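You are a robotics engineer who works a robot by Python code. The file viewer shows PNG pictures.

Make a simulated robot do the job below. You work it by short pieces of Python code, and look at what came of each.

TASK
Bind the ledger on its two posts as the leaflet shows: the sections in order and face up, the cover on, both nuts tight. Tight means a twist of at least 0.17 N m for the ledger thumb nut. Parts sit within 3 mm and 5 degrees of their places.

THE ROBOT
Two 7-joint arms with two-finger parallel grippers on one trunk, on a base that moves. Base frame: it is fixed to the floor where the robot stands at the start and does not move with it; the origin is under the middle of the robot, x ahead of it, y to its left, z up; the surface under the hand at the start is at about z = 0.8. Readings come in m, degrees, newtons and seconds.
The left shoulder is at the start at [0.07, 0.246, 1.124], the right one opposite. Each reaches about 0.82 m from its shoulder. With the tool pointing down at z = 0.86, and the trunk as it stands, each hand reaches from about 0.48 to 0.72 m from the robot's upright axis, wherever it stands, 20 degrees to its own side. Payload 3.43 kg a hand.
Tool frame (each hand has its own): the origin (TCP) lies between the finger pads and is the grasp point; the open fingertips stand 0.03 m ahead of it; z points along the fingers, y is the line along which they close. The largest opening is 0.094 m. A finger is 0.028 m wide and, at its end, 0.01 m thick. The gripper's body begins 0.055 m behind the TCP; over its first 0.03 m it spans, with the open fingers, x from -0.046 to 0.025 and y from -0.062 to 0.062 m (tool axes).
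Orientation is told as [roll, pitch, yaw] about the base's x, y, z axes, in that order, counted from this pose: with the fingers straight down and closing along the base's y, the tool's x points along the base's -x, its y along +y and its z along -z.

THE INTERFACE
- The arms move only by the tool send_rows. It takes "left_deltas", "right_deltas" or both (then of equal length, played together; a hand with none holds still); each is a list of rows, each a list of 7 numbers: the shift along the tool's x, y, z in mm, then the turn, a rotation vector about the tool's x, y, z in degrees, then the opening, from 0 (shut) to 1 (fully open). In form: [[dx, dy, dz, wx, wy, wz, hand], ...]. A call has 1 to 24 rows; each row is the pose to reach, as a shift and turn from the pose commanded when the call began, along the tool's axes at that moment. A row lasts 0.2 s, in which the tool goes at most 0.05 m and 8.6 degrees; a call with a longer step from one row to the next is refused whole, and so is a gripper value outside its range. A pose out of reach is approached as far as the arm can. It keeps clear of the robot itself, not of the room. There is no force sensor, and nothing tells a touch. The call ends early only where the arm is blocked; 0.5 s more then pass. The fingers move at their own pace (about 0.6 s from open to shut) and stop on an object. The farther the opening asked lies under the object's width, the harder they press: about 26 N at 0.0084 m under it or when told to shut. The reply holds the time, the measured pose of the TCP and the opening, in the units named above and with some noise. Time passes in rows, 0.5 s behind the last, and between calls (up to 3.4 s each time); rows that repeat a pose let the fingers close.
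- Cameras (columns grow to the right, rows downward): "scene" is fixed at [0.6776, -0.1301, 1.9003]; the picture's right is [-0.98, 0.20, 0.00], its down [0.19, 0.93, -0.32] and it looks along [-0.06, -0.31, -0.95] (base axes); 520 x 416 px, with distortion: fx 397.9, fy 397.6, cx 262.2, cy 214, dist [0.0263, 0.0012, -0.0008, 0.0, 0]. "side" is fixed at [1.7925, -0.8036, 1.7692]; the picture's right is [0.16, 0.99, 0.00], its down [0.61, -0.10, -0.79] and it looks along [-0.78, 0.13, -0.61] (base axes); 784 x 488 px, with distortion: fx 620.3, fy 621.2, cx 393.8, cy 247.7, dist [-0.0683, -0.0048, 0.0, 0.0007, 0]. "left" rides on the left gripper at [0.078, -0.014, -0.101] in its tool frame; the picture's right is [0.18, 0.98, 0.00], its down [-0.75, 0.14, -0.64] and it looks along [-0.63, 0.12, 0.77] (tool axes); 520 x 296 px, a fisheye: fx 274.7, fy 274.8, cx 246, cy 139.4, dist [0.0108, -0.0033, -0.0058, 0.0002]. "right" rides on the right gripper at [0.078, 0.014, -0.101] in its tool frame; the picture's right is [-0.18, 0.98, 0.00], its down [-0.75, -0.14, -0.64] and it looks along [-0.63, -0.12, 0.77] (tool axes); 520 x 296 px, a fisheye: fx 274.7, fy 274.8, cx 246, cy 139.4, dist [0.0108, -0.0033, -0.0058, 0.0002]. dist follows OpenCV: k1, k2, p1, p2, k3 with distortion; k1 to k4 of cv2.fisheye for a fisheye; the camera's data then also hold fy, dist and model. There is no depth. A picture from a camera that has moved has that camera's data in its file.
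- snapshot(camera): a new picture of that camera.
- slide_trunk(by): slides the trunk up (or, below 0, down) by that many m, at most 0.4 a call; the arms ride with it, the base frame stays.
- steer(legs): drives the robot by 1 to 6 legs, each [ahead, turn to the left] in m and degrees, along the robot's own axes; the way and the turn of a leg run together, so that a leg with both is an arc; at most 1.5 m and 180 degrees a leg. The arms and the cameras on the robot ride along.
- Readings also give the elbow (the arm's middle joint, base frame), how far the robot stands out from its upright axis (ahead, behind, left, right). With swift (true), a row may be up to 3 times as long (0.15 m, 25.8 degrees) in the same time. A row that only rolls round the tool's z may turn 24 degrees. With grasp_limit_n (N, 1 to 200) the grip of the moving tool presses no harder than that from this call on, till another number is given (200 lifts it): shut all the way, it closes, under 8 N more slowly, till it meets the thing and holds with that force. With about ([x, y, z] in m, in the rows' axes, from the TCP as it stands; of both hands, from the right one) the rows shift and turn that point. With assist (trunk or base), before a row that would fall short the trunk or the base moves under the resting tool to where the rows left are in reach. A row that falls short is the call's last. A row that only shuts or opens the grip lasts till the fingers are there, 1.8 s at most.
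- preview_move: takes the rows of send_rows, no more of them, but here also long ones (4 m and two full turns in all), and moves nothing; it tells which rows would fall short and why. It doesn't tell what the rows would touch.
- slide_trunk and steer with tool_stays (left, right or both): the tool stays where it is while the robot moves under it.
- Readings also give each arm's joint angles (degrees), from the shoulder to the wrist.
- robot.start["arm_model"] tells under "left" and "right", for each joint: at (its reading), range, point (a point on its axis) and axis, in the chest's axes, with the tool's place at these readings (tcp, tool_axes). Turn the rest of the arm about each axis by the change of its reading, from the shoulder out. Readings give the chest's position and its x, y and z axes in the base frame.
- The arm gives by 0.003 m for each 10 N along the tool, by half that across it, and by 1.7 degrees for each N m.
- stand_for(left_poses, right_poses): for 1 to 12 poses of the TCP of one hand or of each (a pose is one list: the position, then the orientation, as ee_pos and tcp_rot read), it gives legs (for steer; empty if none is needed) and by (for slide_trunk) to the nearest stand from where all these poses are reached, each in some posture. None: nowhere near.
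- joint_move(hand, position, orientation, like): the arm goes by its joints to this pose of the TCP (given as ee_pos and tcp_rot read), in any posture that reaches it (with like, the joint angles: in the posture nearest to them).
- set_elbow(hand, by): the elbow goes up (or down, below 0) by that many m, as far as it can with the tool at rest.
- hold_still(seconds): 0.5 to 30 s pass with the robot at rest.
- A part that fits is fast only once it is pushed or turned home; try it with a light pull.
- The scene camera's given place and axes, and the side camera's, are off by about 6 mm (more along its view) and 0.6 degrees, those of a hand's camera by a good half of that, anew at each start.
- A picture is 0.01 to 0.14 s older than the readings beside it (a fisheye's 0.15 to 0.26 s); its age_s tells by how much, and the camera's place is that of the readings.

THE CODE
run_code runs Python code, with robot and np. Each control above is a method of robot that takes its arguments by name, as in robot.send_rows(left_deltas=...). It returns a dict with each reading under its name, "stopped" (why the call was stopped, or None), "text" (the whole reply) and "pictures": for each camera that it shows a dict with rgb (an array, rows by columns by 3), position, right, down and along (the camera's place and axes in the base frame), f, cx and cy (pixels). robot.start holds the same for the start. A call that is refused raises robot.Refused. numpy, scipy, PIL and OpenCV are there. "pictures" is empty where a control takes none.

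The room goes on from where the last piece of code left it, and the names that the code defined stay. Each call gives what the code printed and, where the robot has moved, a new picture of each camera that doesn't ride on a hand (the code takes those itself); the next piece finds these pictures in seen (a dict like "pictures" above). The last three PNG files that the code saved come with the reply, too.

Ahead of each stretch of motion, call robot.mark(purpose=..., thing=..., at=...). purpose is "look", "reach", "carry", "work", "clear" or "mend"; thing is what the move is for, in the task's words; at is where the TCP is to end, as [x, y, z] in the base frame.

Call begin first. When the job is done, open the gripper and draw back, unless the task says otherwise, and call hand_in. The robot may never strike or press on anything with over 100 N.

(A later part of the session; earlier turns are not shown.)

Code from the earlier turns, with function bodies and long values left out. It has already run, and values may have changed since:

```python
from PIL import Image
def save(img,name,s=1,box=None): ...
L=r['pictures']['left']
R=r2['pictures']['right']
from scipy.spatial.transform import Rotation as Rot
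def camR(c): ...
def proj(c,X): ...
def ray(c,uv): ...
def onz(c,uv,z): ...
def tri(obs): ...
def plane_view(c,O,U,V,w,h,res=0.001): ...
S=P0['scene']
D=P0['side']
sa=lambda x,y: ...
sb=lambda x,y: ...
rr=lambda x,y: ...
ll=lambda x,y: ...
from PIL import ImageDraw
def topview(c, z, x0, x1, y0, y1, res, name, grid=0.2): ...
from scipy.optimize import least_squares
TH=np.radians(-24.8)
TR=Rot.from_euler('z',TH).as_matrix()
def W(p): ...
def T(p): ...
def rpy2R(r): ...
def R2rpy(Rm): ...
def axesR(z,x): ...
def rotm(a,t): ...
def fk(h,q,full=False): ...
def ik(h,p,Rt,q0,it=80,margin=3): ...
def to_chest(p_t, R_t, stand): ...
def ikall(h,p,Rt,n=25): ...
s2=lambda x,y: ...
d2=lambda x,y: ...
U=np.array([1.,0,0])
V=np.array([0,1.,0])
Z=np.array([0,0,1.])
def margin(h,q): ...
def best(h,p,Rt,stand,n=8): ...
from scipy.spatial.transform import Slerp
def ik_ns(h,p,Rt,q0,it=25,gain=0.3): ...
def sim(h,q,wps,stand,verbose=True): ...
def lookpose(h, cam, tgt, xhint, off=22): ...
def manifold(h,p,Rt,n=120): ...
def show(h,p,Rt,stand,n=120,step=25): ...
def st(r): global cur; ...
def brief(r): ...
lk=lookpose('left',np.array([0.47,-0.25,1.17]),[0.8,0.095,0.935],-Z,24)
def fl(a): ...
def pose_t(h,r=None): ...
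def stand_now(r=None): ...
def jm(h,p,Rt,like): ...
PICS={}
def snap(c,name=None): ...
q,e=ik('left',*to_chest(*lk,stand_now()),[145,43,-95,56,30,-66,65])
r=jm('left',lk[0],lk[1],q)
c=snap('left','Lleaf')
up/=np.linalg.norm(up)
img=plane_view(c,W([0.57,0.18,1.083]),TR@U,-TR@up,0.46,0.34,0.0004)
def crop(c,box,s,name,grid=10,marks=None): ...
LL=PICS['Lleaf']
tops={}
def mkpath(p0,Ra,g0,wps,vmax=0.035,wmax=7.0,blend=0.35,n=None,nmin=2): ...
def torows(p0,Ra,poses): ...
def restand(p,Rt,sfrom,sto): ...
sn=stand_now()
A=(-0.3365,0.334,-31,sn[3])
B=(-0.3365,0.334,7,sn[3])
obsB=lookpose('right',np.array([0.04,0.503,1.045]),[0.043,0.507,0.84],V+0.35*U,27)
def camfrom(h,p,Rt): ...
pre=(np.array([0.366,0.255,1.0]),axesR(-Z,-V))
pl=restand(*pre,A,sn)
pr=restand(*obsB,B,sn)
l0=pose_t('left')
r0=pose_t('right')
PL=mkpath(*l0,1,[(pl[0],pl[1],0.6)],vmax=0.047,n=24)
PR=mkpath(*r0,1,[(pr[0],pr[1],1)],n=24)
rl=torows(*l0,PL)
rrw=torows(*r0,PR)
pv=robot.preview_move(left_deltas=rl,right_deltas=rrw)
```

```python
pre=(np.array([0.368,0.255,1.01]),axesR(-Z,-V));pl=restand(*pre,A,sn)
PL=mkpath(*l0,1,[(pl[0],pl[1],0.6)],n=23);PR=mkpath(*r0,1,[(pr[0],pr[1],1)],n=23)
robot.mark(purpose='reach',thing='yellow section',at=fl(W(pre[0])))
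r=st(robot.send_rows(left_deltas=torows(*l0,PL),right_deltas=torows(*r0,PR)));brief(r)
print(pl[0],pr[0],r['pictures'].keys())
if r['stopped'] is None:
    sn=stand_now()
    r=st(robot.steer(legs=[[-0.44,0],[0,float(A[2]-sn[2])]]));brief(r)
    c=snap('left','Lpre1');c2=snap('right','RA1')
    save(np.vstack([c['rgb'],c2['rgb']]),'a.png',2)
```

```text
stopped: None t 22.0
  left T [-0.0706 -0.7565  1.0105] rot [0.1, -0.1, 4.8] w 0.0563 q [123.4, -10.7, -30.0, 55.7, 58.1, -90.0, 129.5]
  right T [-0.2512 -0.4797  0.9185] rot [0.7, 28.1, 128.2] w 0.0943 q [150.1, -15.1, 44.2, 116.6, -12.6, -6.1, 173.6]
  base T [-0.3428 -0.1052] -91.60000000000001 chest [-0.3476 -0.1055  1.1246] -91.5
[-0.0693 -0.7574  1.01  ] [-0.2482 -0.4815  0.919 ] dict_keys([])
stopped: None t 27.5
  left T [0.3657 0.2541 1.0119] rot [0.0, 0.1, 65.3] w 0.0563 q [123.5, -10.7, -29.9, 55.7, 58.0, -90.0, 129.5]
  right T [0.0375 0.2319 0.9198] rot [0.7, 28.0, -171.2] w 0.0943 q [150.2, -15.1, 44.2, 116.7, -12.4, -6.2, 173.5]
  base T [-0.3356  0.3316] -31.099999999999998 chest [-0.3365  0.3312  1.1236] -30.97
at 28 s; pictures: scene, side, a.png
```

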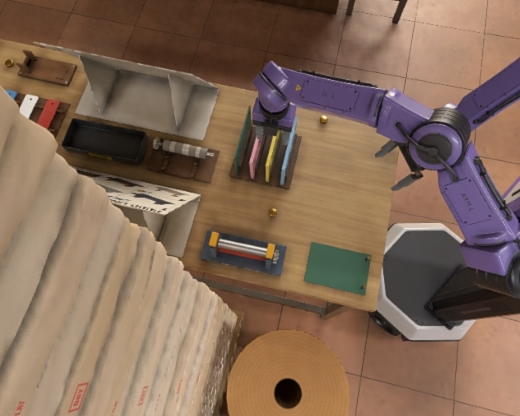

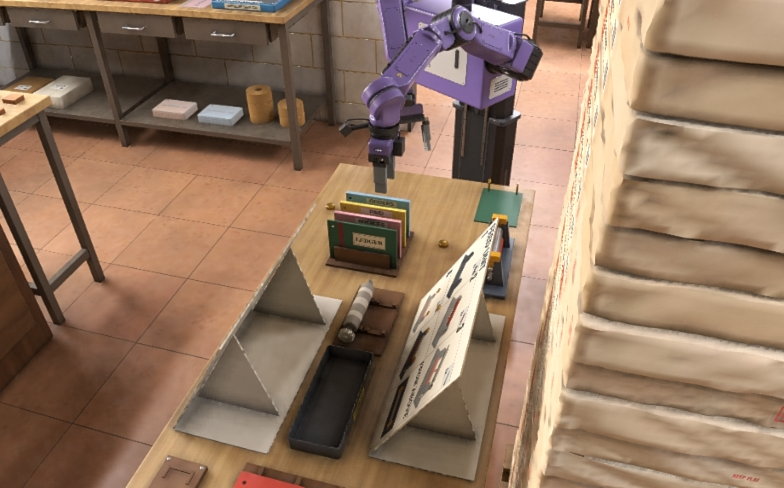

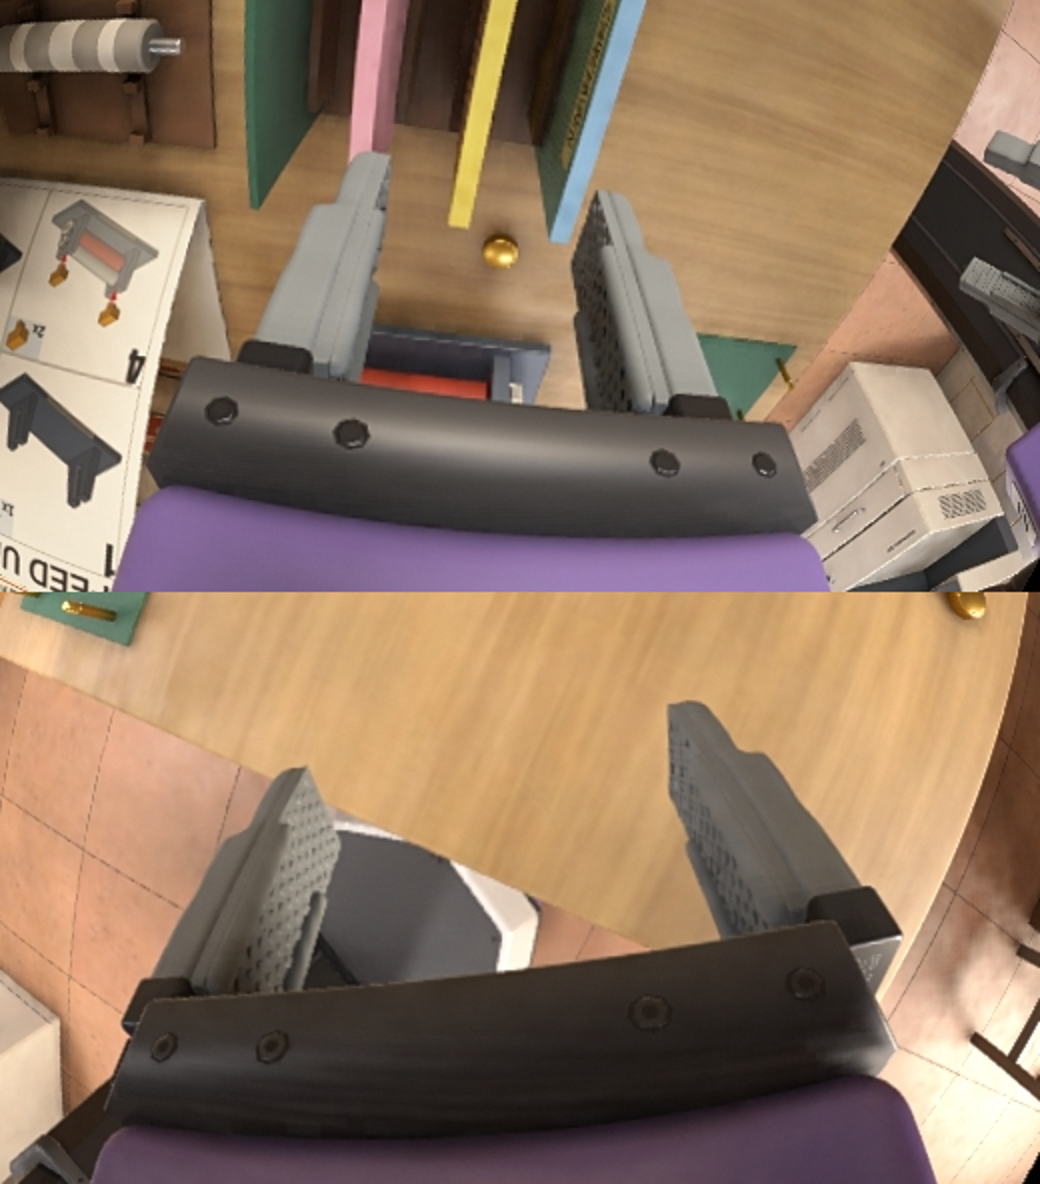

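```python
c=PICS['Lpre1']
crop(c,(110,0,240,130),8,'a.png')
crop(c,(230,0,360,140),8,'b.png')
a=crop(PICS['L0'],(100,60,180,160),7,None);b=crop(PICS['L0'],(300,90,380,190),7,None)
im=Image.new('RGB',(a.width*2,a.height));im.paste(a,(0,0));im.paste(b,(a.width,0));im.save('c.png')
PICS['S2']=seen['scene'];PICS['D2']=seen['side']
```

```text
at 28 s; pictures: a.png, b.png, c.png
```

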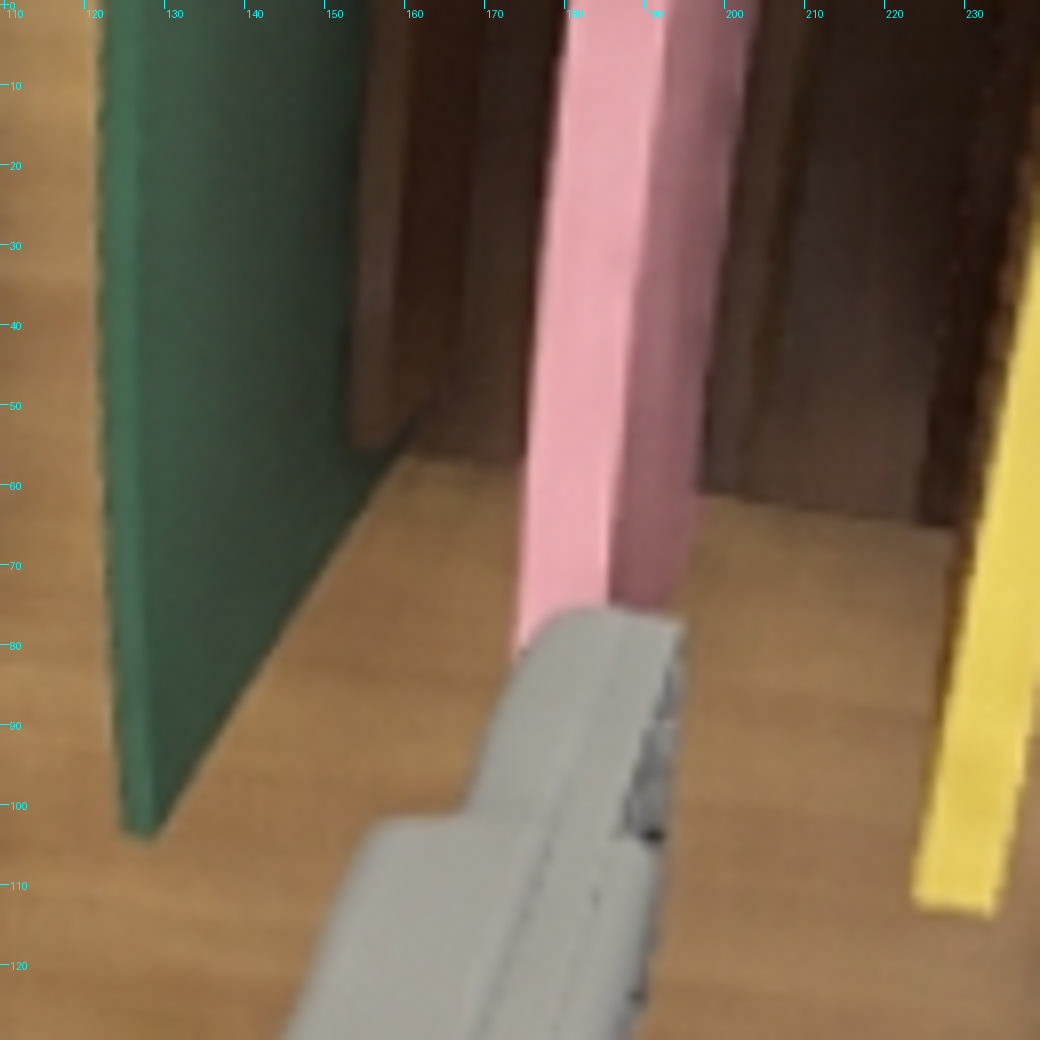

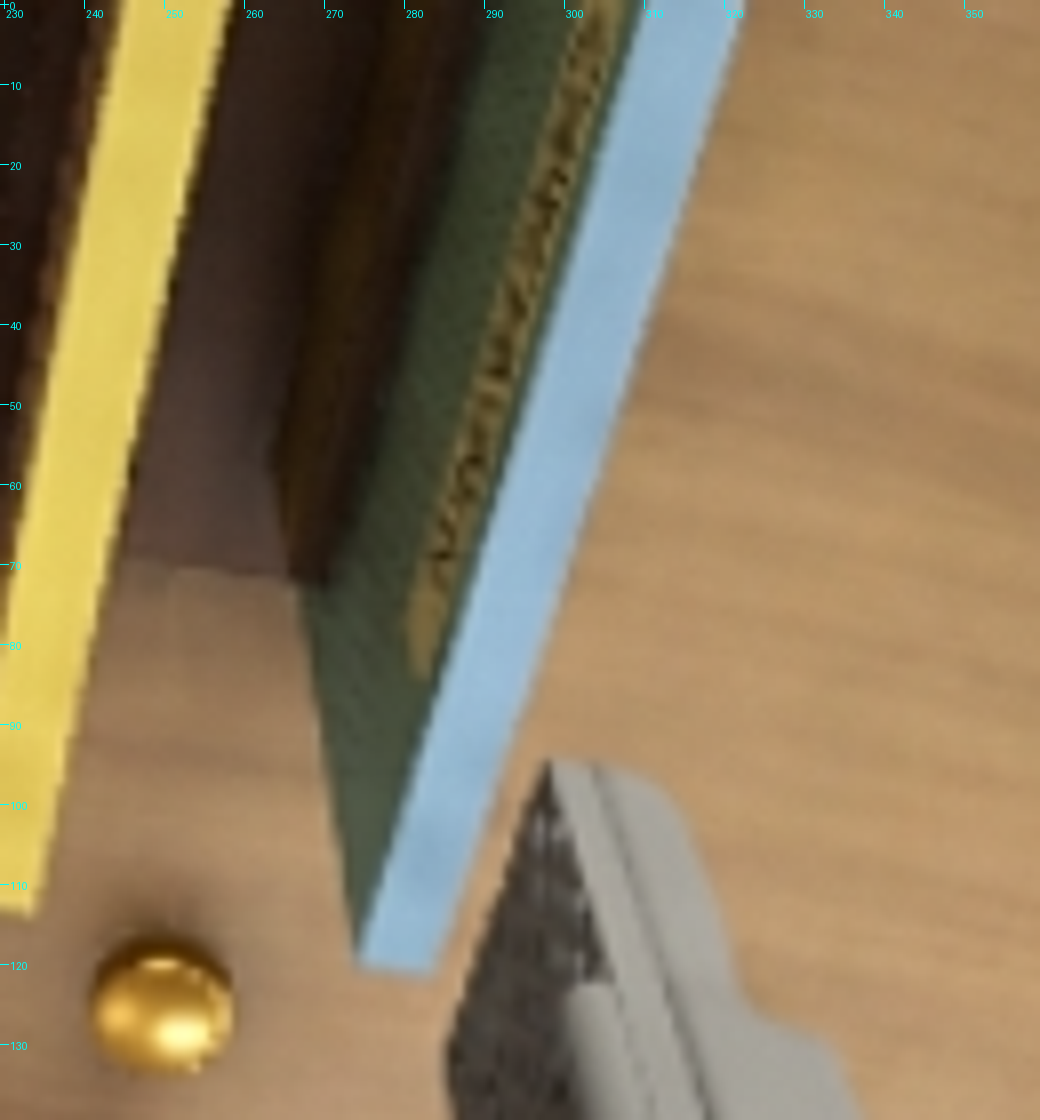

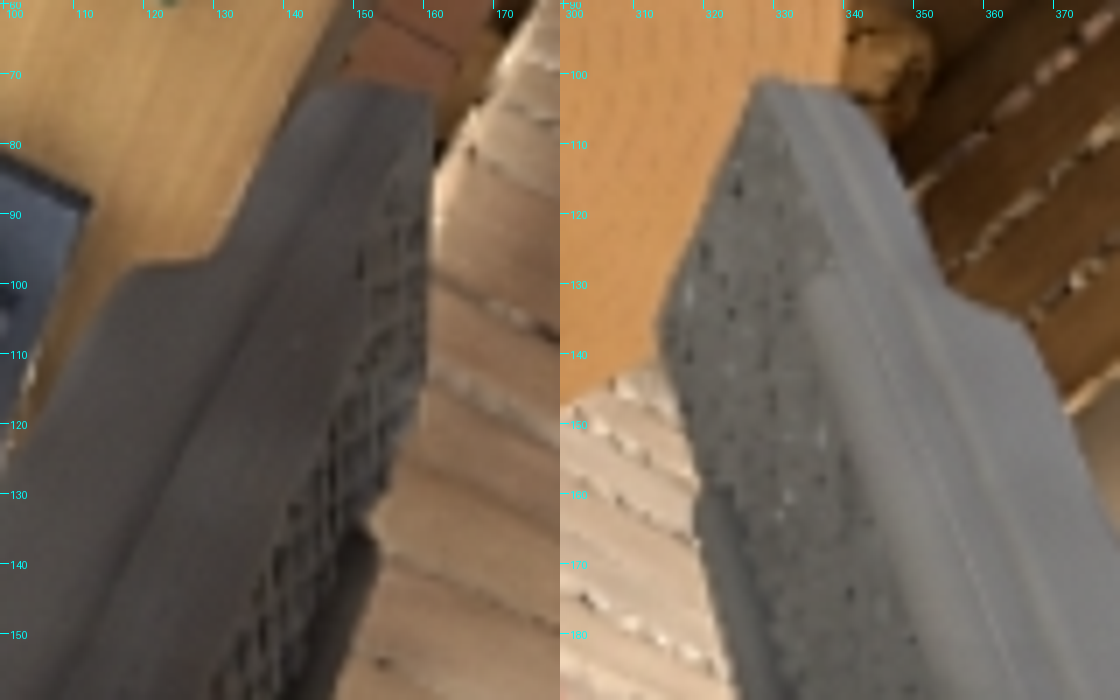

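```python
def nomcam(h):
    s=1 if h=='left' else -1
    c=dict(PICS['L0']);r0=robot.start;Rs=rpy2R(r0[h+'_tcp_rot']);c0=PICS['L0' if h=='left' else 'R0']
    pos=np.array([0.078,-0.014*s,-0.101]);al=Rs.T@c0['along'];ri=Rs.T@c0['right']
    print(h,Rs.T@(c0['position']-np.array(r0[h+'_ee_pos'])),al,ri)
    al=-pos+np.array([0,0,-0.0068]);al=(Rs.T@c0['along']);al/=np.linalg.norm(al);ri=ri-al*(ri@al);ri/=np.linalg.norm(ri)
    c.update(position=pos,along=al,right=ri,down=np.cross(al,ri));return c
NC={h:nomcam(h) for h in('left','right')}
def onplane(c,uv,n,d0):
    d=ray(c,uv);n=np.array(n,float);return c['position']+d*(d0-c['position']@n)/(d@n)
nc=NC['left']
for uv in [(195,77),(297.8,94.5),(161.5,72.5),(327.5,100.3)]: print('near',onplane(nc,uv,Z,0.03))
for uv in [(313.5,136),(160,112),(285,130.5)]: print('far',onplane(nc,uv,Z,0.03))
for uv in [(168,101),(156.5,102),(144.5,129),(177,77.5),(323,126),(333,130.5),(312,97)]: print('side',onplane(nc,uv,U,0.011))
c=PICS['Lpre1']
for uv in [(223.7,112.3),(233.8,114),(245,0),(258,0),(274,120),(283.7,121.3),(309.5,0),(322.7,0),(180.3,0),(193.2,0),(124.7,103),(128.7,104.5),(122.5,0),(127.2,0)]: print(uv,T(onz(c,uv,0.922)))
print('nut2',T(onz(c,(249.8,126),0.809)))
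```

```text
left [ 0.0773 -0.0133 -0.0978] [-0.6335  0.1153  0.7651] [0.1814 0.9833 0.002 ]
right [ 0.0784  0.0141 -0.0989] [-0.6316 -0.1208  0.7659] [-0.1845  0.9829  0.0029]
near [ 0.0075 -0.0291  0.03  ]
near [0.007  0.0282 0.03  ]
near [ 0.0076 -0.0477  0.03  ]
near [0.007  0.0464 0.03  ]
far [-0.02   0.047  0.03 ]
far [-0.0189 -0.0484  0.03  ]
far [-0.0191  0.0279  0.03  ]
side [ 0.011  -0.0364 -0.0016]
side [ 0.011  -0.0412 -0.0036]
side [ 0.011  -0.0409 -0.0225]
side [ 0.011  -0.0371  0.0205]
side [ 0.011   0.0342 -0.0027]
side [ 0.011   0.0388 -0.0049]
side [0.011  0.0339 0.0228]
(223.7, 112.3) [0.3755 0.3079 0.922 ]
(233.8, 114) [0.367  0.3081 0.922 ]
(245, 0) [0.3749 0.2142 0.922 ]
(258, 0) [0.3664 0.2125 0.922 ]
(274, 120) [0.3325 0.3078 0.922 ]
(283.7, 121.3) [0.324  0.3076 0.922 ]
(309.5, 0) [0.3323 0.2045 0.922 ]
(322.7, 0) [0.3233 0.2021 0.922 ]
(180.3, 0) [0.4183 0.2205 0.922 ]
(193.2, 0) [0.4094 0.2195 0.922 ]
(124.7, 103) [0.4618 0.3123 0.922 ]
(128.7, 104.5) [0.4581 0.3134 0.922 ]
(122.5, 0) [0.4608 0.2236 0.922 ]
(127.2, 0) [0.4572 0.2234 0.922 ]
nut2 [0.3336 0.4017 0.809 ]
at 28 s; pictures: none, as the robot has not moved
```

```python
def intool(c,h,r):
    Rs=rpy2R(r[h+'_tcp_rot']);return Rs.T@(c['position']-np.array(r[h+'_ee_pos'])),Rs.T@c['along'],Rs.T@c['right']
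for h in('left','right'):
    for i in range(4):
        c=snap(h);print(h,c['position'],c['along'],*intool(c,h,cur))
def fk_t(h,r=None):
    r=r or cur;p,Rt=fk(h,r[h+'_joint angles']);ca=np.array(r['chest axes']).T
    return T(ca@p+np.array(r['chest position'])),TR.T@ca@Rt
for h in('left','right'): print(fk_t(h)[0],pose_t(h)[0])
print(robot.snapshot(camera='left')['text'])
c=PICS['R0']
a=crop(c,(110,75,190,175),7,None);b=crop(c,(320,45,400,145),7,None)
im=Image.new('RGB',(a.width*2,a.height));im.paste(a,(0,0));im.paste(b,(a.width,0));im.save('c.png')
a=crop(PICS['RA1'],(0,0,90,40),12,None);b=crop(PICS['Lpre1'],(340,160,430,220),12,None)
im=Image.new('RGB',(a.width,a.height+b.height));im.paste(a,(0,0));im.paste(b,(0,a.height));im.save('b.png')
```

```text
left [ 0.5344 -0.6971  1.1104] [ 0.1565  0.6225 -0.7668] [ 0.076  -0.0153 -0.0984] [-0.6323  0.1179  0.7657] [ 0.1824  0.9832 -0.0008]
left [ 0.5344 -0.6971  1.1104] [ 0.1565  0.6225 -0.7668] [ 0.076  -0.0153 -0.0984] [-0.6323  0.1179  0.7657] [ 0.1824  0.9832 -0.0008]
left [ 0.5344 -0.6971  1.1104] [ 0.1565  0.6225 -0.7668] [ 0.076  -0.0153 -0.0984] [-0.6323  0.1179  0.7657] [ 0.1824  0.9832 -0.0008]
left [ 0.5344 -0.6971  1.1104] [ 0.1565  0.6225 -0.7668] [ 0.076  -0.0153 -0.0984] [-0.6323  0.1179  0.7657] [ 0.1824  0.9832 -0.0008]
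right [ 0.266  -0.5156  1.0452] [-0.2099  0.0769 -0.9747] [ 0.0758  0.0156 -0.1016] [-0.6304 -0.1175  0.7674] [-0.1838  0.9829 -0.0007]
right [ 0.266  -0.5156  1.0452] [-0.2099  0.0769 -0.9747] [ 0.0758  0.0156 -0.1016] [-0.6304 -0.1175  0.7674] [-0.1838  0.9829 -0.0007]
right [ 0.266  -0.5156  1.0452] [-0.2099  0.0769 -0.9747] [ 0.0758  0.0156 -0.1016] [-0.6304 -0.1175  0.7674] [-0.1838  0.9829 -0.0007]
right [ 0.266  -0.5156  1.0452] [-0.2099  0.0769 -0.9747] [ 0.0758  0.0156 -0.1016] [-0.6304 -0.1175  0.7674] [-0.1838  0.9829 -0.0007]
[0.3664 0.2534 1.0118] [0.3657 0.2541 1.0119]
[0.0371 0.2315 0.9191] [0.0375 0.2319 0.9198]
taken
at 28 s; pictures: c.png, b.png
```

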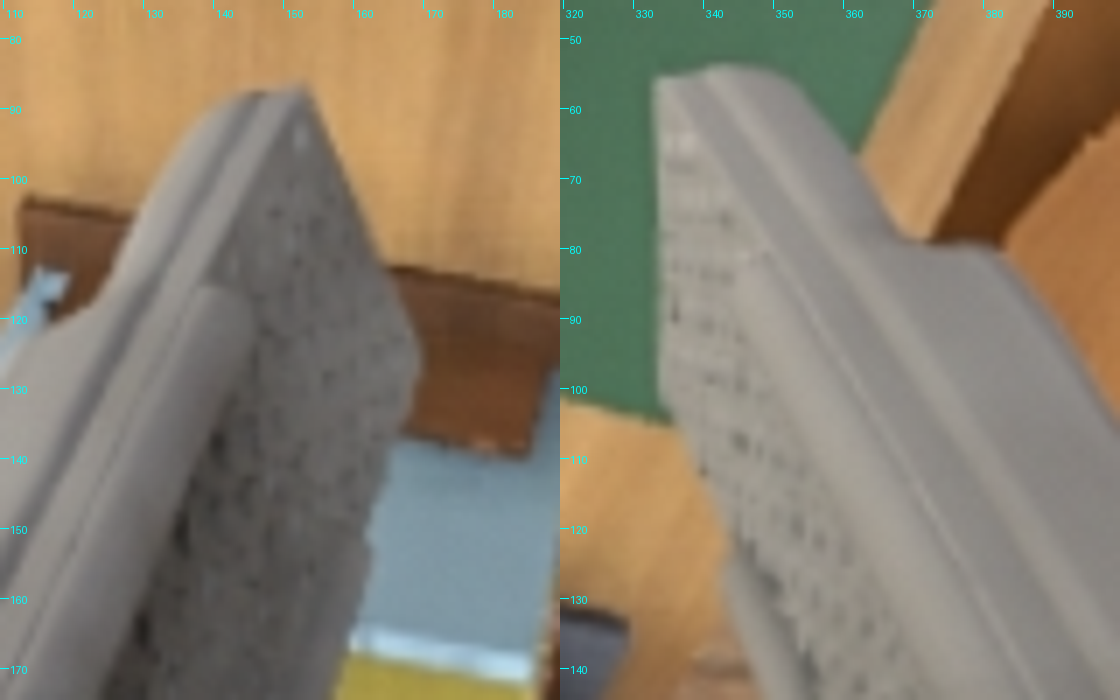

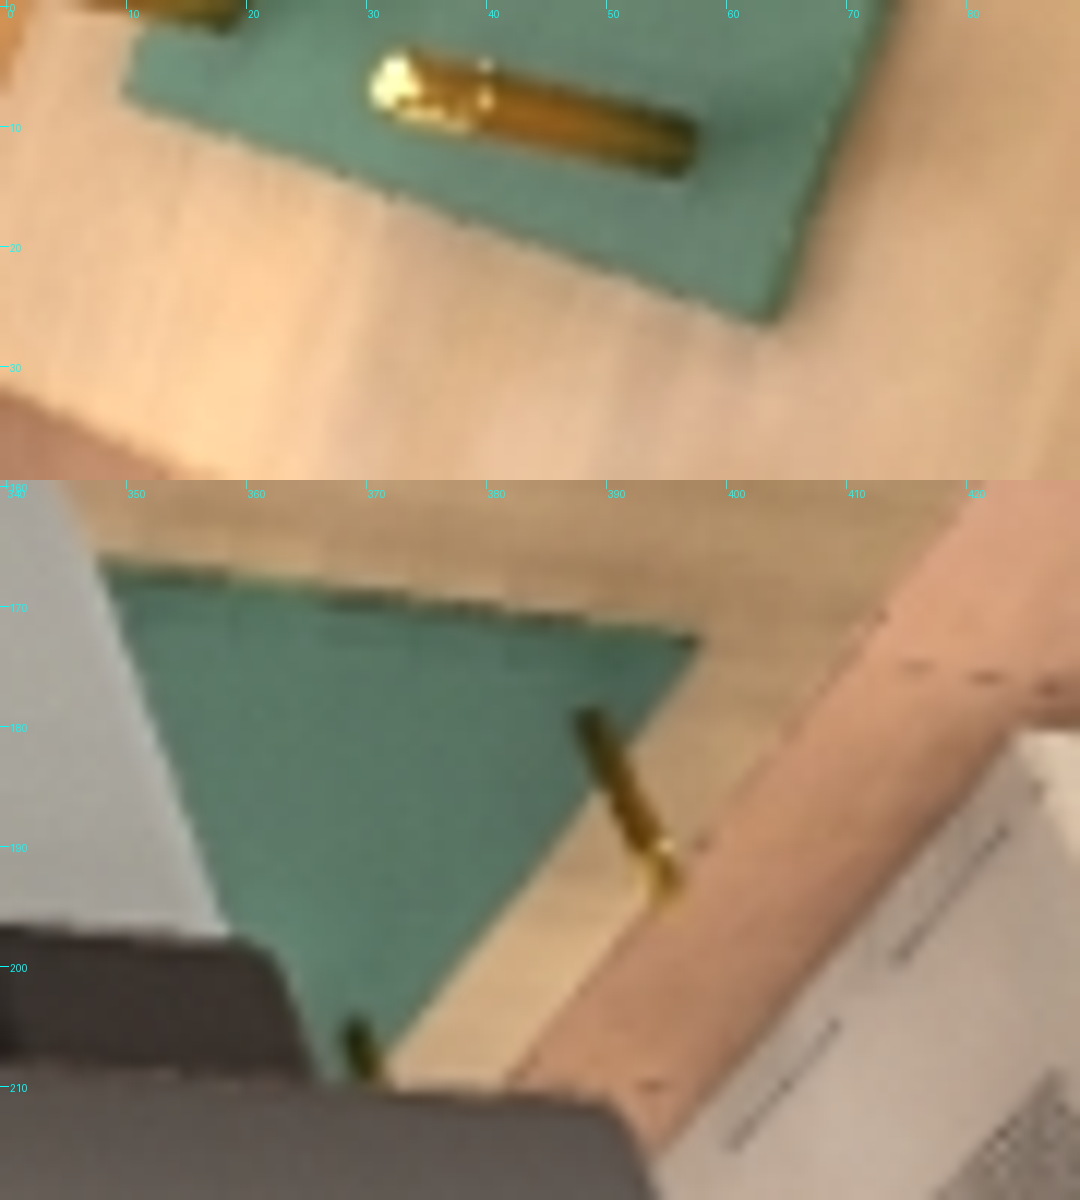

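```python
def sheet(items,name,half=12,s=8,cols=6):
    tiles=[]
    for lab,c,uv in items:
        x,y=int(round(uv[0])),int(round(uv[1]))
        im=Image.fromarray(c['rgb']).crop((x-half,y-half,x+half+1,y+half+1)).resize(((2*half+1)*s,)*2,Image.BICUBIC);d=ImageDraw.Draw(im)
        X=(uv[0]-x+half+.5)*s;Y=(uv[1]-y+half+.5)*s
        for a,b in(((X-9,Y),(X-3,Y)),((X+3,Y),(X+9,Y)),((X,Y-9),(X,Y-3)),((X,Y+3),(X,Y+9))): d.line([a,b],fill=(255,0,255))
        d.text((2,2),'%s %.1f,%.1f'%(lab,uv[0],uv[1]),fill=(0,255,255));d.rectangle([0,0,im.width-1,im.height-1],outline=(0,0,0));tiles.append(im)
    w=tiles[0].width;rows=-(-len(tiles)//cols);out=Image.new('RGB',(w*cols,w*rows))
    for i,t in enumerate(tiles): out.paste(t,((i%cols)*w,(i//cols)*w))
    out.save(name)
OBS={
 'nut1':{'S0':sa(695,197),'D0':sb(241,224),'R0':rr(155,741),'RA1':rr(967,603)},
 'nut2':{'S0':sa(491,569),'D0':sb(693,374),'R0':rr(478,873),'L0':ll(69,147),'Lpre1':(249.8,125.5)},
 'c1':{'S0':sa(648,688),'D0':sb(817,284),'R0':rr(574,778),'L0':ll(145,63),'Lleaf':(499.8,61)},
 'c2':{'S0':sa(615,842),'D0':sb(986,306),'L0':ll(249,120),'Lleaf':(492.3,79)},
 'c3':{'S0':sa(886,741),'D0':sb(853,153),'R0':rr(641,602),'RA1':(64,26.6),'Lpre1':(398.3,172.8)},
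 'c4':{'S0':sa(860,900),'D0':sb(1010,172),'R0':rr(761,647),'RA1':(9.2,7.5)},
 'p1b':{'R0':rr(657,624),'RA1':(55.5,11.8),'Lpre1':(388.5,179.3),'D0':sb(876,162)},
 'p2b':{'R0':rr(741,656),'Lpre1':(369,205),'D0':sb(988,176)},
 'p1t':{'R0':rr(667,633),'RA1':(32,6.3),'Lpre1':(395.4,193.8),'D0':sb(878,122)},
 'bluef':{'S0':sa(535,400),'D0':sb(560,203),'Lleaf':(477,78.3),'Lpre1':(278.8,120.6)},
 'yelf':{'S0':sa(470,385),'D0':sb(545,240),'Lleaf':(457.3,79.5),'Lpre1':(228.8,113.1)},
 'grnf':{'S0':sa(340,365),'D0':sb(507,320),'Lleaf':(417,84),'Lpre1':(126.7,103.8)},
 'blues':{'S0':sa(584,188),'D0':sb(305,168),'Lleaf':(490.3,35)},
 'yels':{'S0':sa(521,177),'D0':sb(283,205),'Lleaf':(465.3,35.3)},
 'grns':{'S0':sa(399,145),'D0':sb(230,280),'Lleaf':(412.3,37.5)},
 'ru1':{'S0':sa(546,706),'R0':rr(583,843),'L0':ll(152,138),'Lleaf':(473,68.5)},
 'ru2':{'S0':sa(520,822),'R0':rr(660,857),'L0':ll(226,176),'Lpre1':ll(551,346)},
 'cr1':{'S0':sa(278,324),'D0':sb(400,545),'Lpre1':ll(214,0)},
 'cr2':{'S0':sa(240,450),'D0':sb(538,570),'Lpre1':ll(216,147),'L0':ll(28,255)},
 'rk1':{'S0':sa(556,474),'D0':sb(576,329),'R0':rr(401,831),'L0':ll(17,90)},
 'rk2':{'S0':sa(607,265),'R0':rr(226,799)},
 'rk3':{'S0':sa(318,425),'D0':sb(506,500),'L0':ll(8,214),'Lleaf':(401.5,39.5)},
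 'tB':{'S0':sa(903,962),'D0':sb(1060,158),'R0':rr(803,620)},
 'lf1':{'S0':sa(203,497),'D0':sb(605,597),'Lpre1':ll(204,200),'L0':ll(53,282)},
}
items=[(k+':'+p,PICS[p],uv) for k,o in OBS.items() for p,uv in o.items()]
print(len(items))
sheet(items[:36],'a.png');sheet(items[36:66],'b.png');sheet(items[66:],'c.png')
```

```text
91
at 28 s; pictures: a.png, b.png, c.png
```

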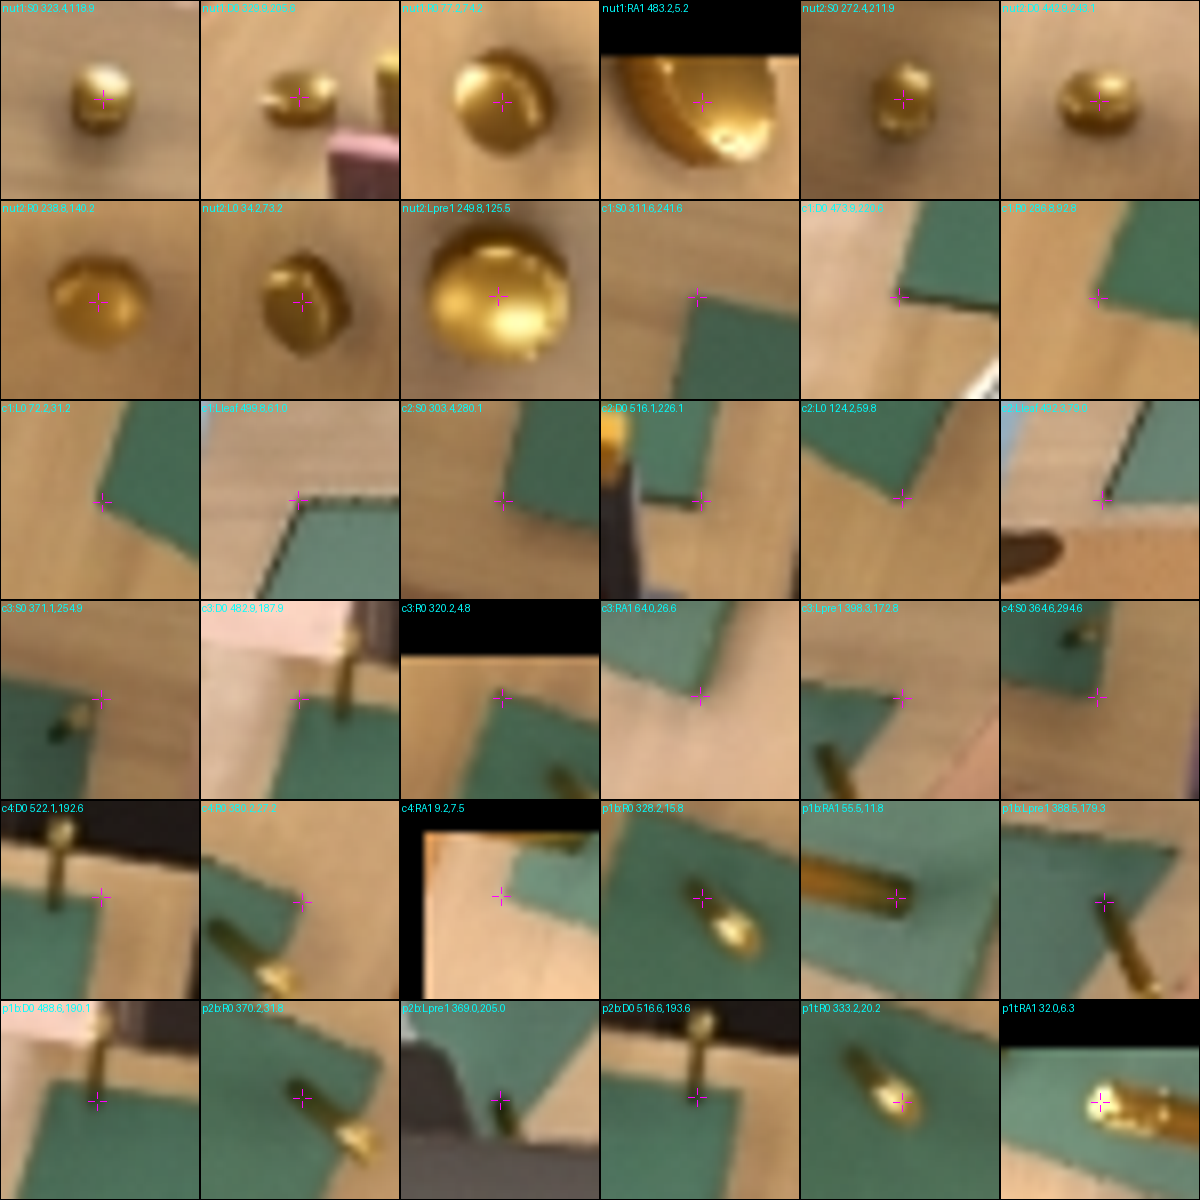

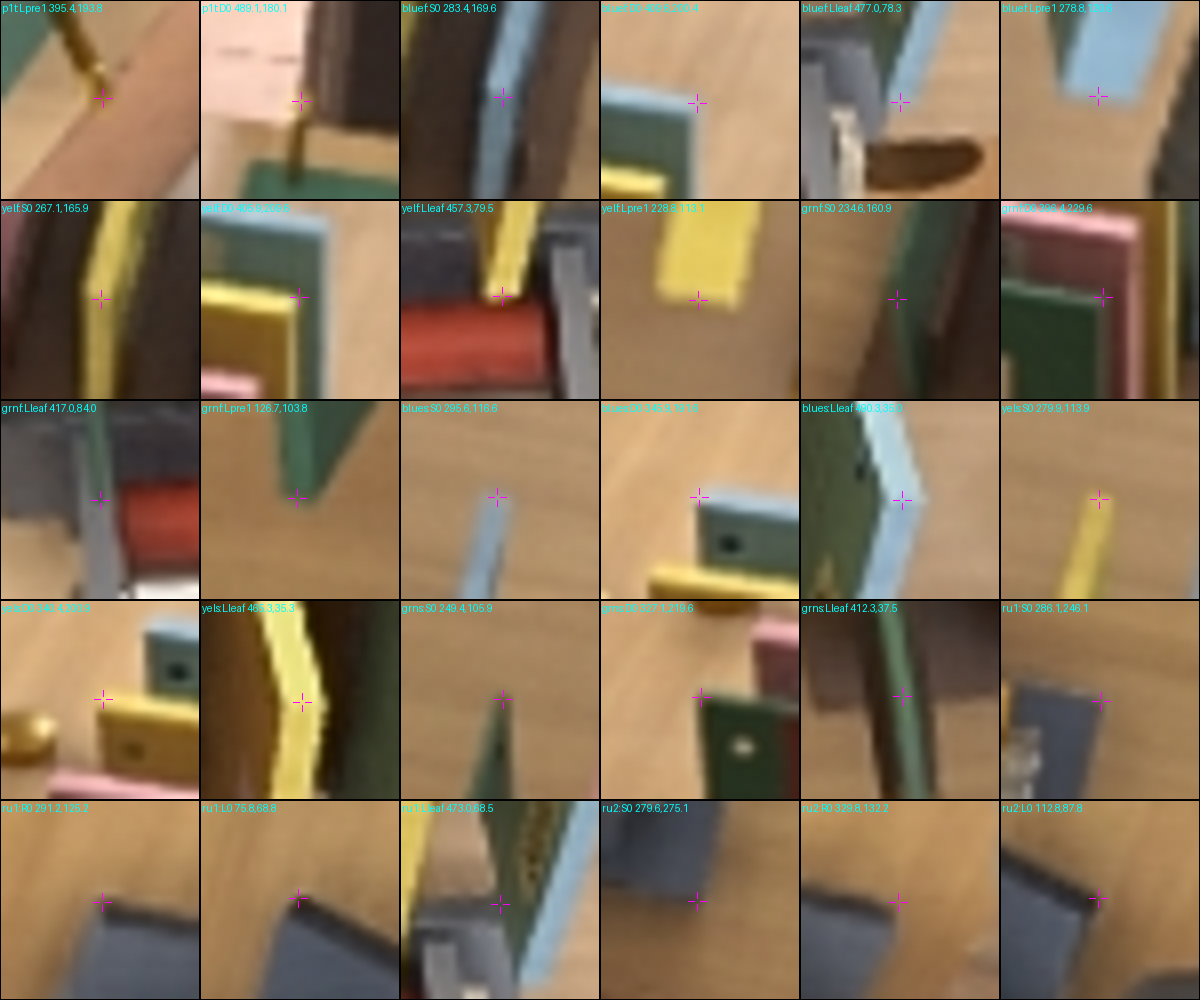

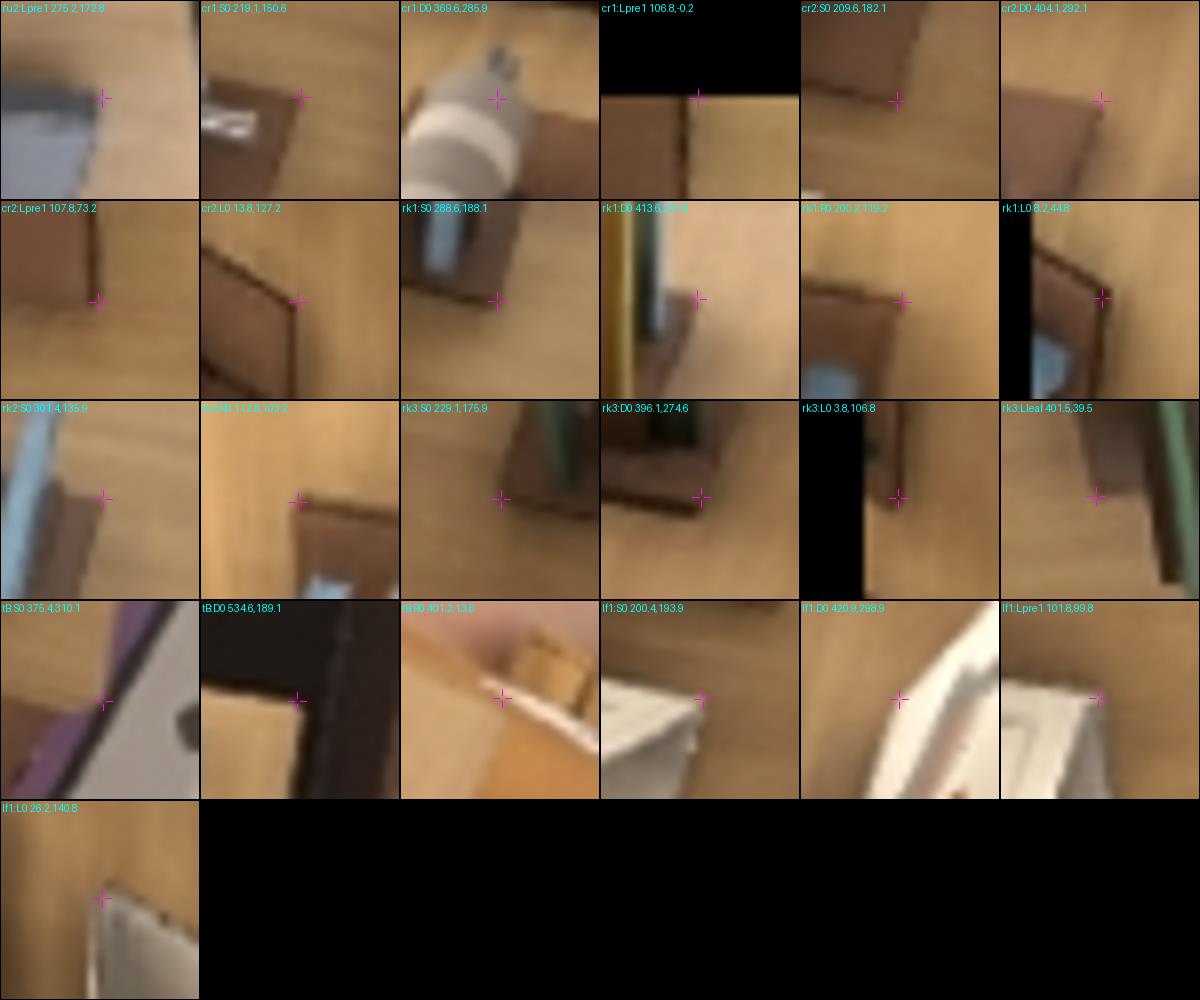

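```python
del OBS['cr1'];del OBS['nut1']['RA1']
OBS['p1b']['R0']=(327.3,14.5);OBS['p2b']['R0']=(369.5,30.7);OBS['p1t']['R0']=(334.8,21.8);OBS['bluef']['S0']=(283.3,168);OBS['yelf']['S0']=(267,164.7);OBS['c3']['R0']=(320,4)
OBS['rk3']['S0']=(229.1,176.7);OBS['rk1']['S0']=(288.3,188.7);OBS['lf1']['L0']=(26.5,139.3)
STAND={'L0':0,'R0':0,'Lleaf':1,'Lpre1':2,'RA1':2}
def mk_nom(h):
    s=1 if h=='left' else -1
    al=np.array([-0.6316,0.1185*s,0.7662]);al/=np.linalg.norm(al);ri=np.array([0.1844*s,0.9829,0]);ri-=al*(ri@al);ri/=np.linalg.norm(ri)
    c=dict(PICS['L0']);c.update(position=np.array([0.0775,-0.0142*s,-0.1000]),along=al,right=ri,down=np.cross(al,ri));return c
NC={h:mk_nom(h) for h in('left','right')}
def adj(c,d):
    # d: shift and turn in the camera's own axes
    M=camR(c).T;M2=M@Rot.from_rotvec(d[3:6]).as_matrix();o=dict(c)
    o.update(position=c['position']+M@d[:3],right=M2[:,0],down=M2[:,1],along=M2[:,2]);return o
def shift(c,d):
    Rz=Rot.from_euler('z',d[2]).as_matrix();o=dict(c);c0=W([0.1,0.4,0])
    o.update(position=Rz@(c['position']-c0)+c0+np.array([d[0],d[1],0]),right=Rz@c['right'],down=Rz@c['down'],along=Rz@c['along']);return o
FING={'left':[((1,-1,0.0563),(195,77)),((1,1,0.0563),(297.8,94.5)),((1,-1,0.094),(161.5,72.5)),((1,1,0.094),(327.5,100.3)),((-1,1,0.094),(313.5,136)),((-1,-1,0.094),(160,112)),((-1,1,0.0563),(285,130.5))],
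      'right':[((1,-1,0.094),(152.5,86.5)),((1,1,0.094),(333,55.5)),((-1,-1,0.094),(169.5,127)),((-1,1,0.094),(333.5,100))]}
def BA(drift=0.004,verbose=True,extra=None):
    names=list(OBS);pics=sorted({p for o in OBS.values() for p in o});hp=[p for p in pics if p[0] in 'LR'];ns=max(STAND.values())
    X0=np.array([tri([(PICS[p],uv) for p,uv in OBS[k].items()])[0] for k in names])
    def unpack(x):
        m={'L':x[0:6],'R':x[6:12],'S':x[12:18],'D':x[18:24]};f=x[24:27];i=27
        b=np.vstack([np.zeros(3),x[i:i+3*ns].reshape(-1,3)]);i+=3*ns
        e=dict(zip(hp,x[i:i+6*len(hp)].reshape(-1,6)));i+=6*len(hp)
        return m,f,b,e,x[i:].reshape(-1,3)
    def cams(x):
        m,f,b,e,X=unpack(x);C={}
        for p in pics:
            C[p]=shift(adj(PICS[p],m[p[0]]+e[p]),b[STAND[p]]) if p in hp else adj(PICS[p],m[p[0]])
        return C
    byp={p:([i for i,k in enumerate(names) if p in OBS[k]],np.array([OBS[k][p] for k in names if p in OBS[k]])) for p in pics}
    def res(x):
        m,f,b,e,X=unpack(x);C=cams(x);r=[]
        for p in pics:
            idx,uv=byp[p];r.append(((proj(C[p],X[idx])-uv)/0.6).ravel())
        for h in FING:
            c=adj(NC[h],m[h[0].upper()])
            pts=[[k[0]*(0.0135+f[0]),k[1]*(k[2]/2+f[1]),0.03+f[2]] for k,uv in FING[h]]
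            r.append(((proj(c,pts)-np.array([uv for k,uv in FING[h]]))/np.array([0.6,1.2])).ravel())
        for k in 'LR': r.append(m[k]/np.r_[0.004,0.004,0.006,[np.radians(0.4)]*3])
        for k in 'SD': r.append(m[k]/np.r_[0.006,0.006,0.012,[np.radians(0.6)]*3])
        r.append(f/np.array([0.0007,0.0005,0.001]));r.append((b[1:]/np.array([drift,drift,drift*1.5])).ravel())
        for p in hp: r.append(e[p]/np.r_[[0.0006]*3,[np.radians(0.1)]*3])
        if extra: r.append(extra(dict(zip(names,T(X)))))
        return np.concatenate(r)
    x0=np.r_[np.zeros(27+3*ns+6*len(hp)),X0.ravel()]
    sol=least_squares(res,x0,loss='soft_l1',f_scale=2,x_scale=0.003)
    m,f,b,e,X=unpack(sol.x);C=cams(sol.x);sd=np.sqrt(np.diag(np.linalg.inv(sol.jac.T@sol.jac)));ms,fs,bs,es,Xs=unpack(sd)
    if verbose:
        print('cost',sol.cost,len(sol.fun))
        for k in m: print(k,np.round(m[k][:3]*1000,1),np.round(np.degrees(m[k][3:]),2),'+-',np.round(ms[k][:3]*1000,1))
        print('fing',f*1000,'drift',np.round(b*1000,1).tolist())
        for i,k in enumerate(names): print(k,T(X[i]),np.round(Xs[i]*1000,1),{p:tuple(np.round(proj(C[p],X[i])[0]-uv,1).tolist()) for p,uv in OBS[k].items() if np.abs(proj(C[p],X[i])[0]-uv).max()>1})
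    return m,b,C,dict(zip(names,T(X)))
MNT,DR,CAL,PT=BA()
for h in NC: print(h,adj(NC[h],MNT[h[0].upper()])['position'])
```

```text
cost 172.3562507999409 259
L [ 1.1 -3.6 -6. ] [ 0.04  0.19 -0.22] +- [0.5 0.8 1.6]
R [1.5 0.4 6.8] [-0.55 -0.18  0.32] +- [0.6 1.  1.4]
S [-0.5  3.1  1.4] [-0.23 -0.23 -0.02] +- [4.9 5.  3.6]
D [-1.1  6.  -5.1] [-0.03 -0.01  0.32] +- [4.7 5.5 6.6]
fing [-0.047   0.6687 -0.1146] drift [[0.0, 0.0, 0.0], [-3.8, -0.7, 6.4], [0.6, 0.2, -5.0]]
nut1 [0.2456 0.0588 0.8043] [2.  2.3 2.5] {}
nut2 [0.3323 0.396  0.8056] [1.8 1.6 2. ] {}
c1 [0.2061 0.4547 0.7993] [1.7 1.4 2. ] {}
c2 [0.2054 0.5676 0.8006] [1.8 1.4 2.2] {}
c3 [0.0365 0.4543 0.799 ] [1.5 1.4 2.3] {}
c4 [0.0374 0.5674 0.8025] [1.7 1.6 2.3] {}
p1b [0.0492 0.4721 0.8015] [1.5 1.4 2.3] {}
p2b [0.0501 0.5517 0.8024] [1.7 1.7 2.5] {}
p1t [0.0495 0.4729 0.8384] [1.5 1.4 2.2] {}
bluef [0.3252 0.3054 0.9155] [1.8 1.7 1.9] {}
yelf [0.37   0.3056 0.9163] [1.8 1.8 1.9] {}
grnf [0.4606 0.3083 0.9202] [2.  1.8 1.9] {'S0': (-0.4, -2.3)}
blues [0.3262 0.1403 0.9157] [2.2 2.1 1.9] {}
yels [0.3708 0.1409 0.915 ] [2.2 2.1 1.9] {}
grns [0.4601 0.1369 0.9163] [2.3 2.1 1.9] {}
ru1 [0.2732 0.486  0.8023] [2.  1.5 2.3] {'Lleaf': (3.9, -0.6)}
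ru2 [0.2702 0.5682 0.7996] [2.3 1.7 3.1] {'R0': (-1.2, -0.8), 'Lpre1': (-10.7, 28.0)}
cr2 [0.5356 0.3465 0.8015] [2.2 1.9 2.1] {}
rk1 [0.3025 0.312  0.8023] [1.9 1.7 2.1] {}
rk2 [0.3005 0.133  0.8027] [2.2 3.1 3.9] {}
rk3 [0.4829 0.314  0.8039] [2.2 2.  2.2] {}
tB [0.0003 0.5997 0.7947] [1.8 1.7 2.8] {}
lf1 [0.5498 0.3902 0.803 ] [2.3 1.9 2.2] {}
left [ 0.0842 -0.0144 -0.1023]
right [ 0.0726  0.0148 -0.0951]
at 28 s; pictures: none, as the robot has not moved
```

```python
OBS['ru1']['Lpre1']=OBS['ru2'].pop('Lpre1');del OBS['ru1']['Lleaf'];del OBS['grnf']['S0']
MNT,DR,CAL,PT=BA()
def cal(c,h): return adj(c,MNT[h[0].upper()])
c=cal(PICS['Lpre1'],'left')
for uv in [(228.8,113.1),(251.5,0)]: print(T(onz(c,uv,0.916)))
print(pose_t('left'),fk_t('left'))
print('slab corner',T(onz(S,(239,313),0.15)),T(tri([(S,(238,313)),(L,ll(404,76))])[0]))
```

```text
cost 30.34615499442568 255
L [ 0.9 -3.5 -5.9] [ 0.08  0.24 -0.19] +- [0.5 0.8 1.6]
R [1.3 0.4 6.7] [-0.56 -0.08  0.26] +- [0.6 1.  1.4]
S [-0.4  5.3  2.5] [-0.16 -0.22 -0.12] +- [4.9 5.3 3.6]
D [-0.9  5.6 -3.7] [-0.04  0.    0.28] +- [4.6 5.5 6.5]
fing [-0.0465  0.6546 -0.0915] drift [[0.0, 0.0, 0.0], [-2.8, 0.0, 3.8], [0.6, 0.3, -3.0]]
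nut1 [0.2458 0.0595 0.8044] [2.  2.3 2.5] {}
nut2 [0.332  0.3963 0.8054] [1.8 1.5 1.9] {}
c1 [0.206  0.4551 0.7993] [1.7 1.4 2. ] {}
c2 [0.2052 0.568  0.8008] [1.8 1.4 2.2] {}
c3 [0.036  0.4543 0.7988] [1.5 1.4 2.3] {}
c4 [0.0368 0.5675 0.8022] [1.6 1.6 2.3] {}
p1b [0.0488 0.4721 0.8013] [1.5 1.4 2.3] {}
p2b [0.0495 0.5518 0.8021] [1.7 1.7 2.5] {}
p1t [0.049  0.4729 0.8382] [1.5 1.4 2.2] {}
bluef [0.3252 0.3058 0.9154] [1.8 1.7 1.9] {}
yelf [0.37   0.306  0.9161] [1.8 1.7 1.8] {}
grnf [0.4603 0.3079 0.9209] [2.  1.8 1.9] {}
blues [0.3261 0.1411 0.9157] [2.2 2.1 1.9] {}
yels [0.3706 0.1416 0.9149] [2.2 2.1 1.9] {}
grns [0.46   0.1377 0.9161] [2.3 2.1 2. ] {}
ru1 [0.2714 0.4862 0.8033] [1.8 1.4 2.1] {}
ru2 [0.2697 0.5698 0.8023] [2.1 1.6 2.7] {}
cr2 [0.5351 0.347  0.8013] [2.2 1.9 2.1] {}
rk1 [0.3022 0.3126 0.8023] [1.9 1.7 2.1] {}
rk2 [0.3004 0.1338 0.8031] [2.2 3.  3.9] {}
rk3 [0.4826 0.3145 0.8037] [2.2 2.  2.2] {}
tB [-0.0002  0.5998  0.7947] [1.8 1.7 2.8] {}
lf1 [0.5492 0.3907 0.8027] [2.3 1.9 2.1] {}
[0.3702 0.3065 0.916 ]
[0.3701 0.208  0.916 ]
(array([0.3657, 0.2541, 1.0119]), array([[ 0.0017, -1.    ,  0.    ],
       [-1.    , -0.0017, -0.0017],
       [ 0.0017,  0.    , -1.    ]])) (array([0.3664, 0.2534, 1.0118]), array([[ 0.0001, -1.    ,  0.0007],
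       [-1.    , -0.0001, -0.0003],
       [ 0.0003, -0.0007, -1.    ]]))
slab corner [0.4008 0.6447 0.15  ] [0.3983 0.6742 0.0513]
at 28 s; pictures: none, as the robot has not moved
```

```python
def est(h,r=None):
    a=pose_t(h,r);b=fk_t(h,r)
    return (a[0]+b[0])/2,Rot.from_matrix([a[1],b[1]]).mean().as_matrix()
CMD={};GR={'left':0.6,'right':1.0};HIST=[]
def resync(*hs):
    for h in hs or('left','right'): CMD[h]=est(h)
def go(left=None,right=None,n=None,vmax=0.035,wmax=7.0,tail=None,preview=False,blend=0.35,**kw):
    W_={h:w for h,w in(('left',left),('right',right)) if w}
    ps={h:mkpath(*CMD[h],GR[h],w,vmax,wmax,blend,n) for h,w in W_.items()}
    N=max(len(p) for p in ps.values())
    ps={h:mkpath(*CMD[h],GR[h],w,vmax,wmax,blend,N) for h,w in W_.items()}
    if tail:
        for h in ps:
            for g in tail.get(h,[ps[h][-1][2]]*len(list(tail.values())[0])): ps[h].append((ps[h][-1][0],ps[h][-1][1],g))
    return play(ps,preview,**kw)
def play(ps,preview=False,**kw):
    args={h+'_deltas':torows(*CMD[h],ps[h]) for h in ps}
    if preview:
        t=robot.preview_move(**args)['text'];print(len(list(ps.values())[0]),'rows:',t);return t
    r=st(robot.send_rows(**args,**kw));HIST.append(r)
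    for h in ps:
        CMD[h]=ps[h][-1][:2];GR[h]=ps[h][-1][2]
        p,Rt=est(h)
        print(h,'at',p,'off mm',np.round((p-CMD[h][0])*1000,1),'deg',np.round(Rot.from_matrix(Rt@CMD[h][1].T).as_rotvec(degrees=True),2),'w',r[h+'_gripper_width'],'q',r[h+'_joint angles'])
    if r['stopped']: print('STOPPED',r['stopped'],r['text'])
    return r
resync()
RD=axesR(-Z,-V)
gp=np.array([0.3702,0.26,0.922])
robot.mark(purpose='reach',thing='yellow section',at=fl(W(gp)))
go(left=[(np.array([0.3702,0.26,0.962]),RD,0.32),(gp,RD,0.28)],vmax=0.022)
c=snap('left','Lg1');save(c['rgb'],'a.png',2)
print(proj(cal(c,'left'),[W(PT['yelf']),W(PT['bluef']),W(PT['grnf'])]))
```

```text
left at [0.3706 0.2606 0.9213] off mm [ 0.4  0.6 -0.7] deg [ 0.11  0.13 -0.01] w 0.0258 q [115.4, -9.9, -29.4, 57.2, 55.9, -78.5, 123.3]
[[230.9803 189.5713]
 [301.2372 196.1322]
 [ 86.7775 174.9267]]
at 29 s; pictures: scene, side, a.png
```

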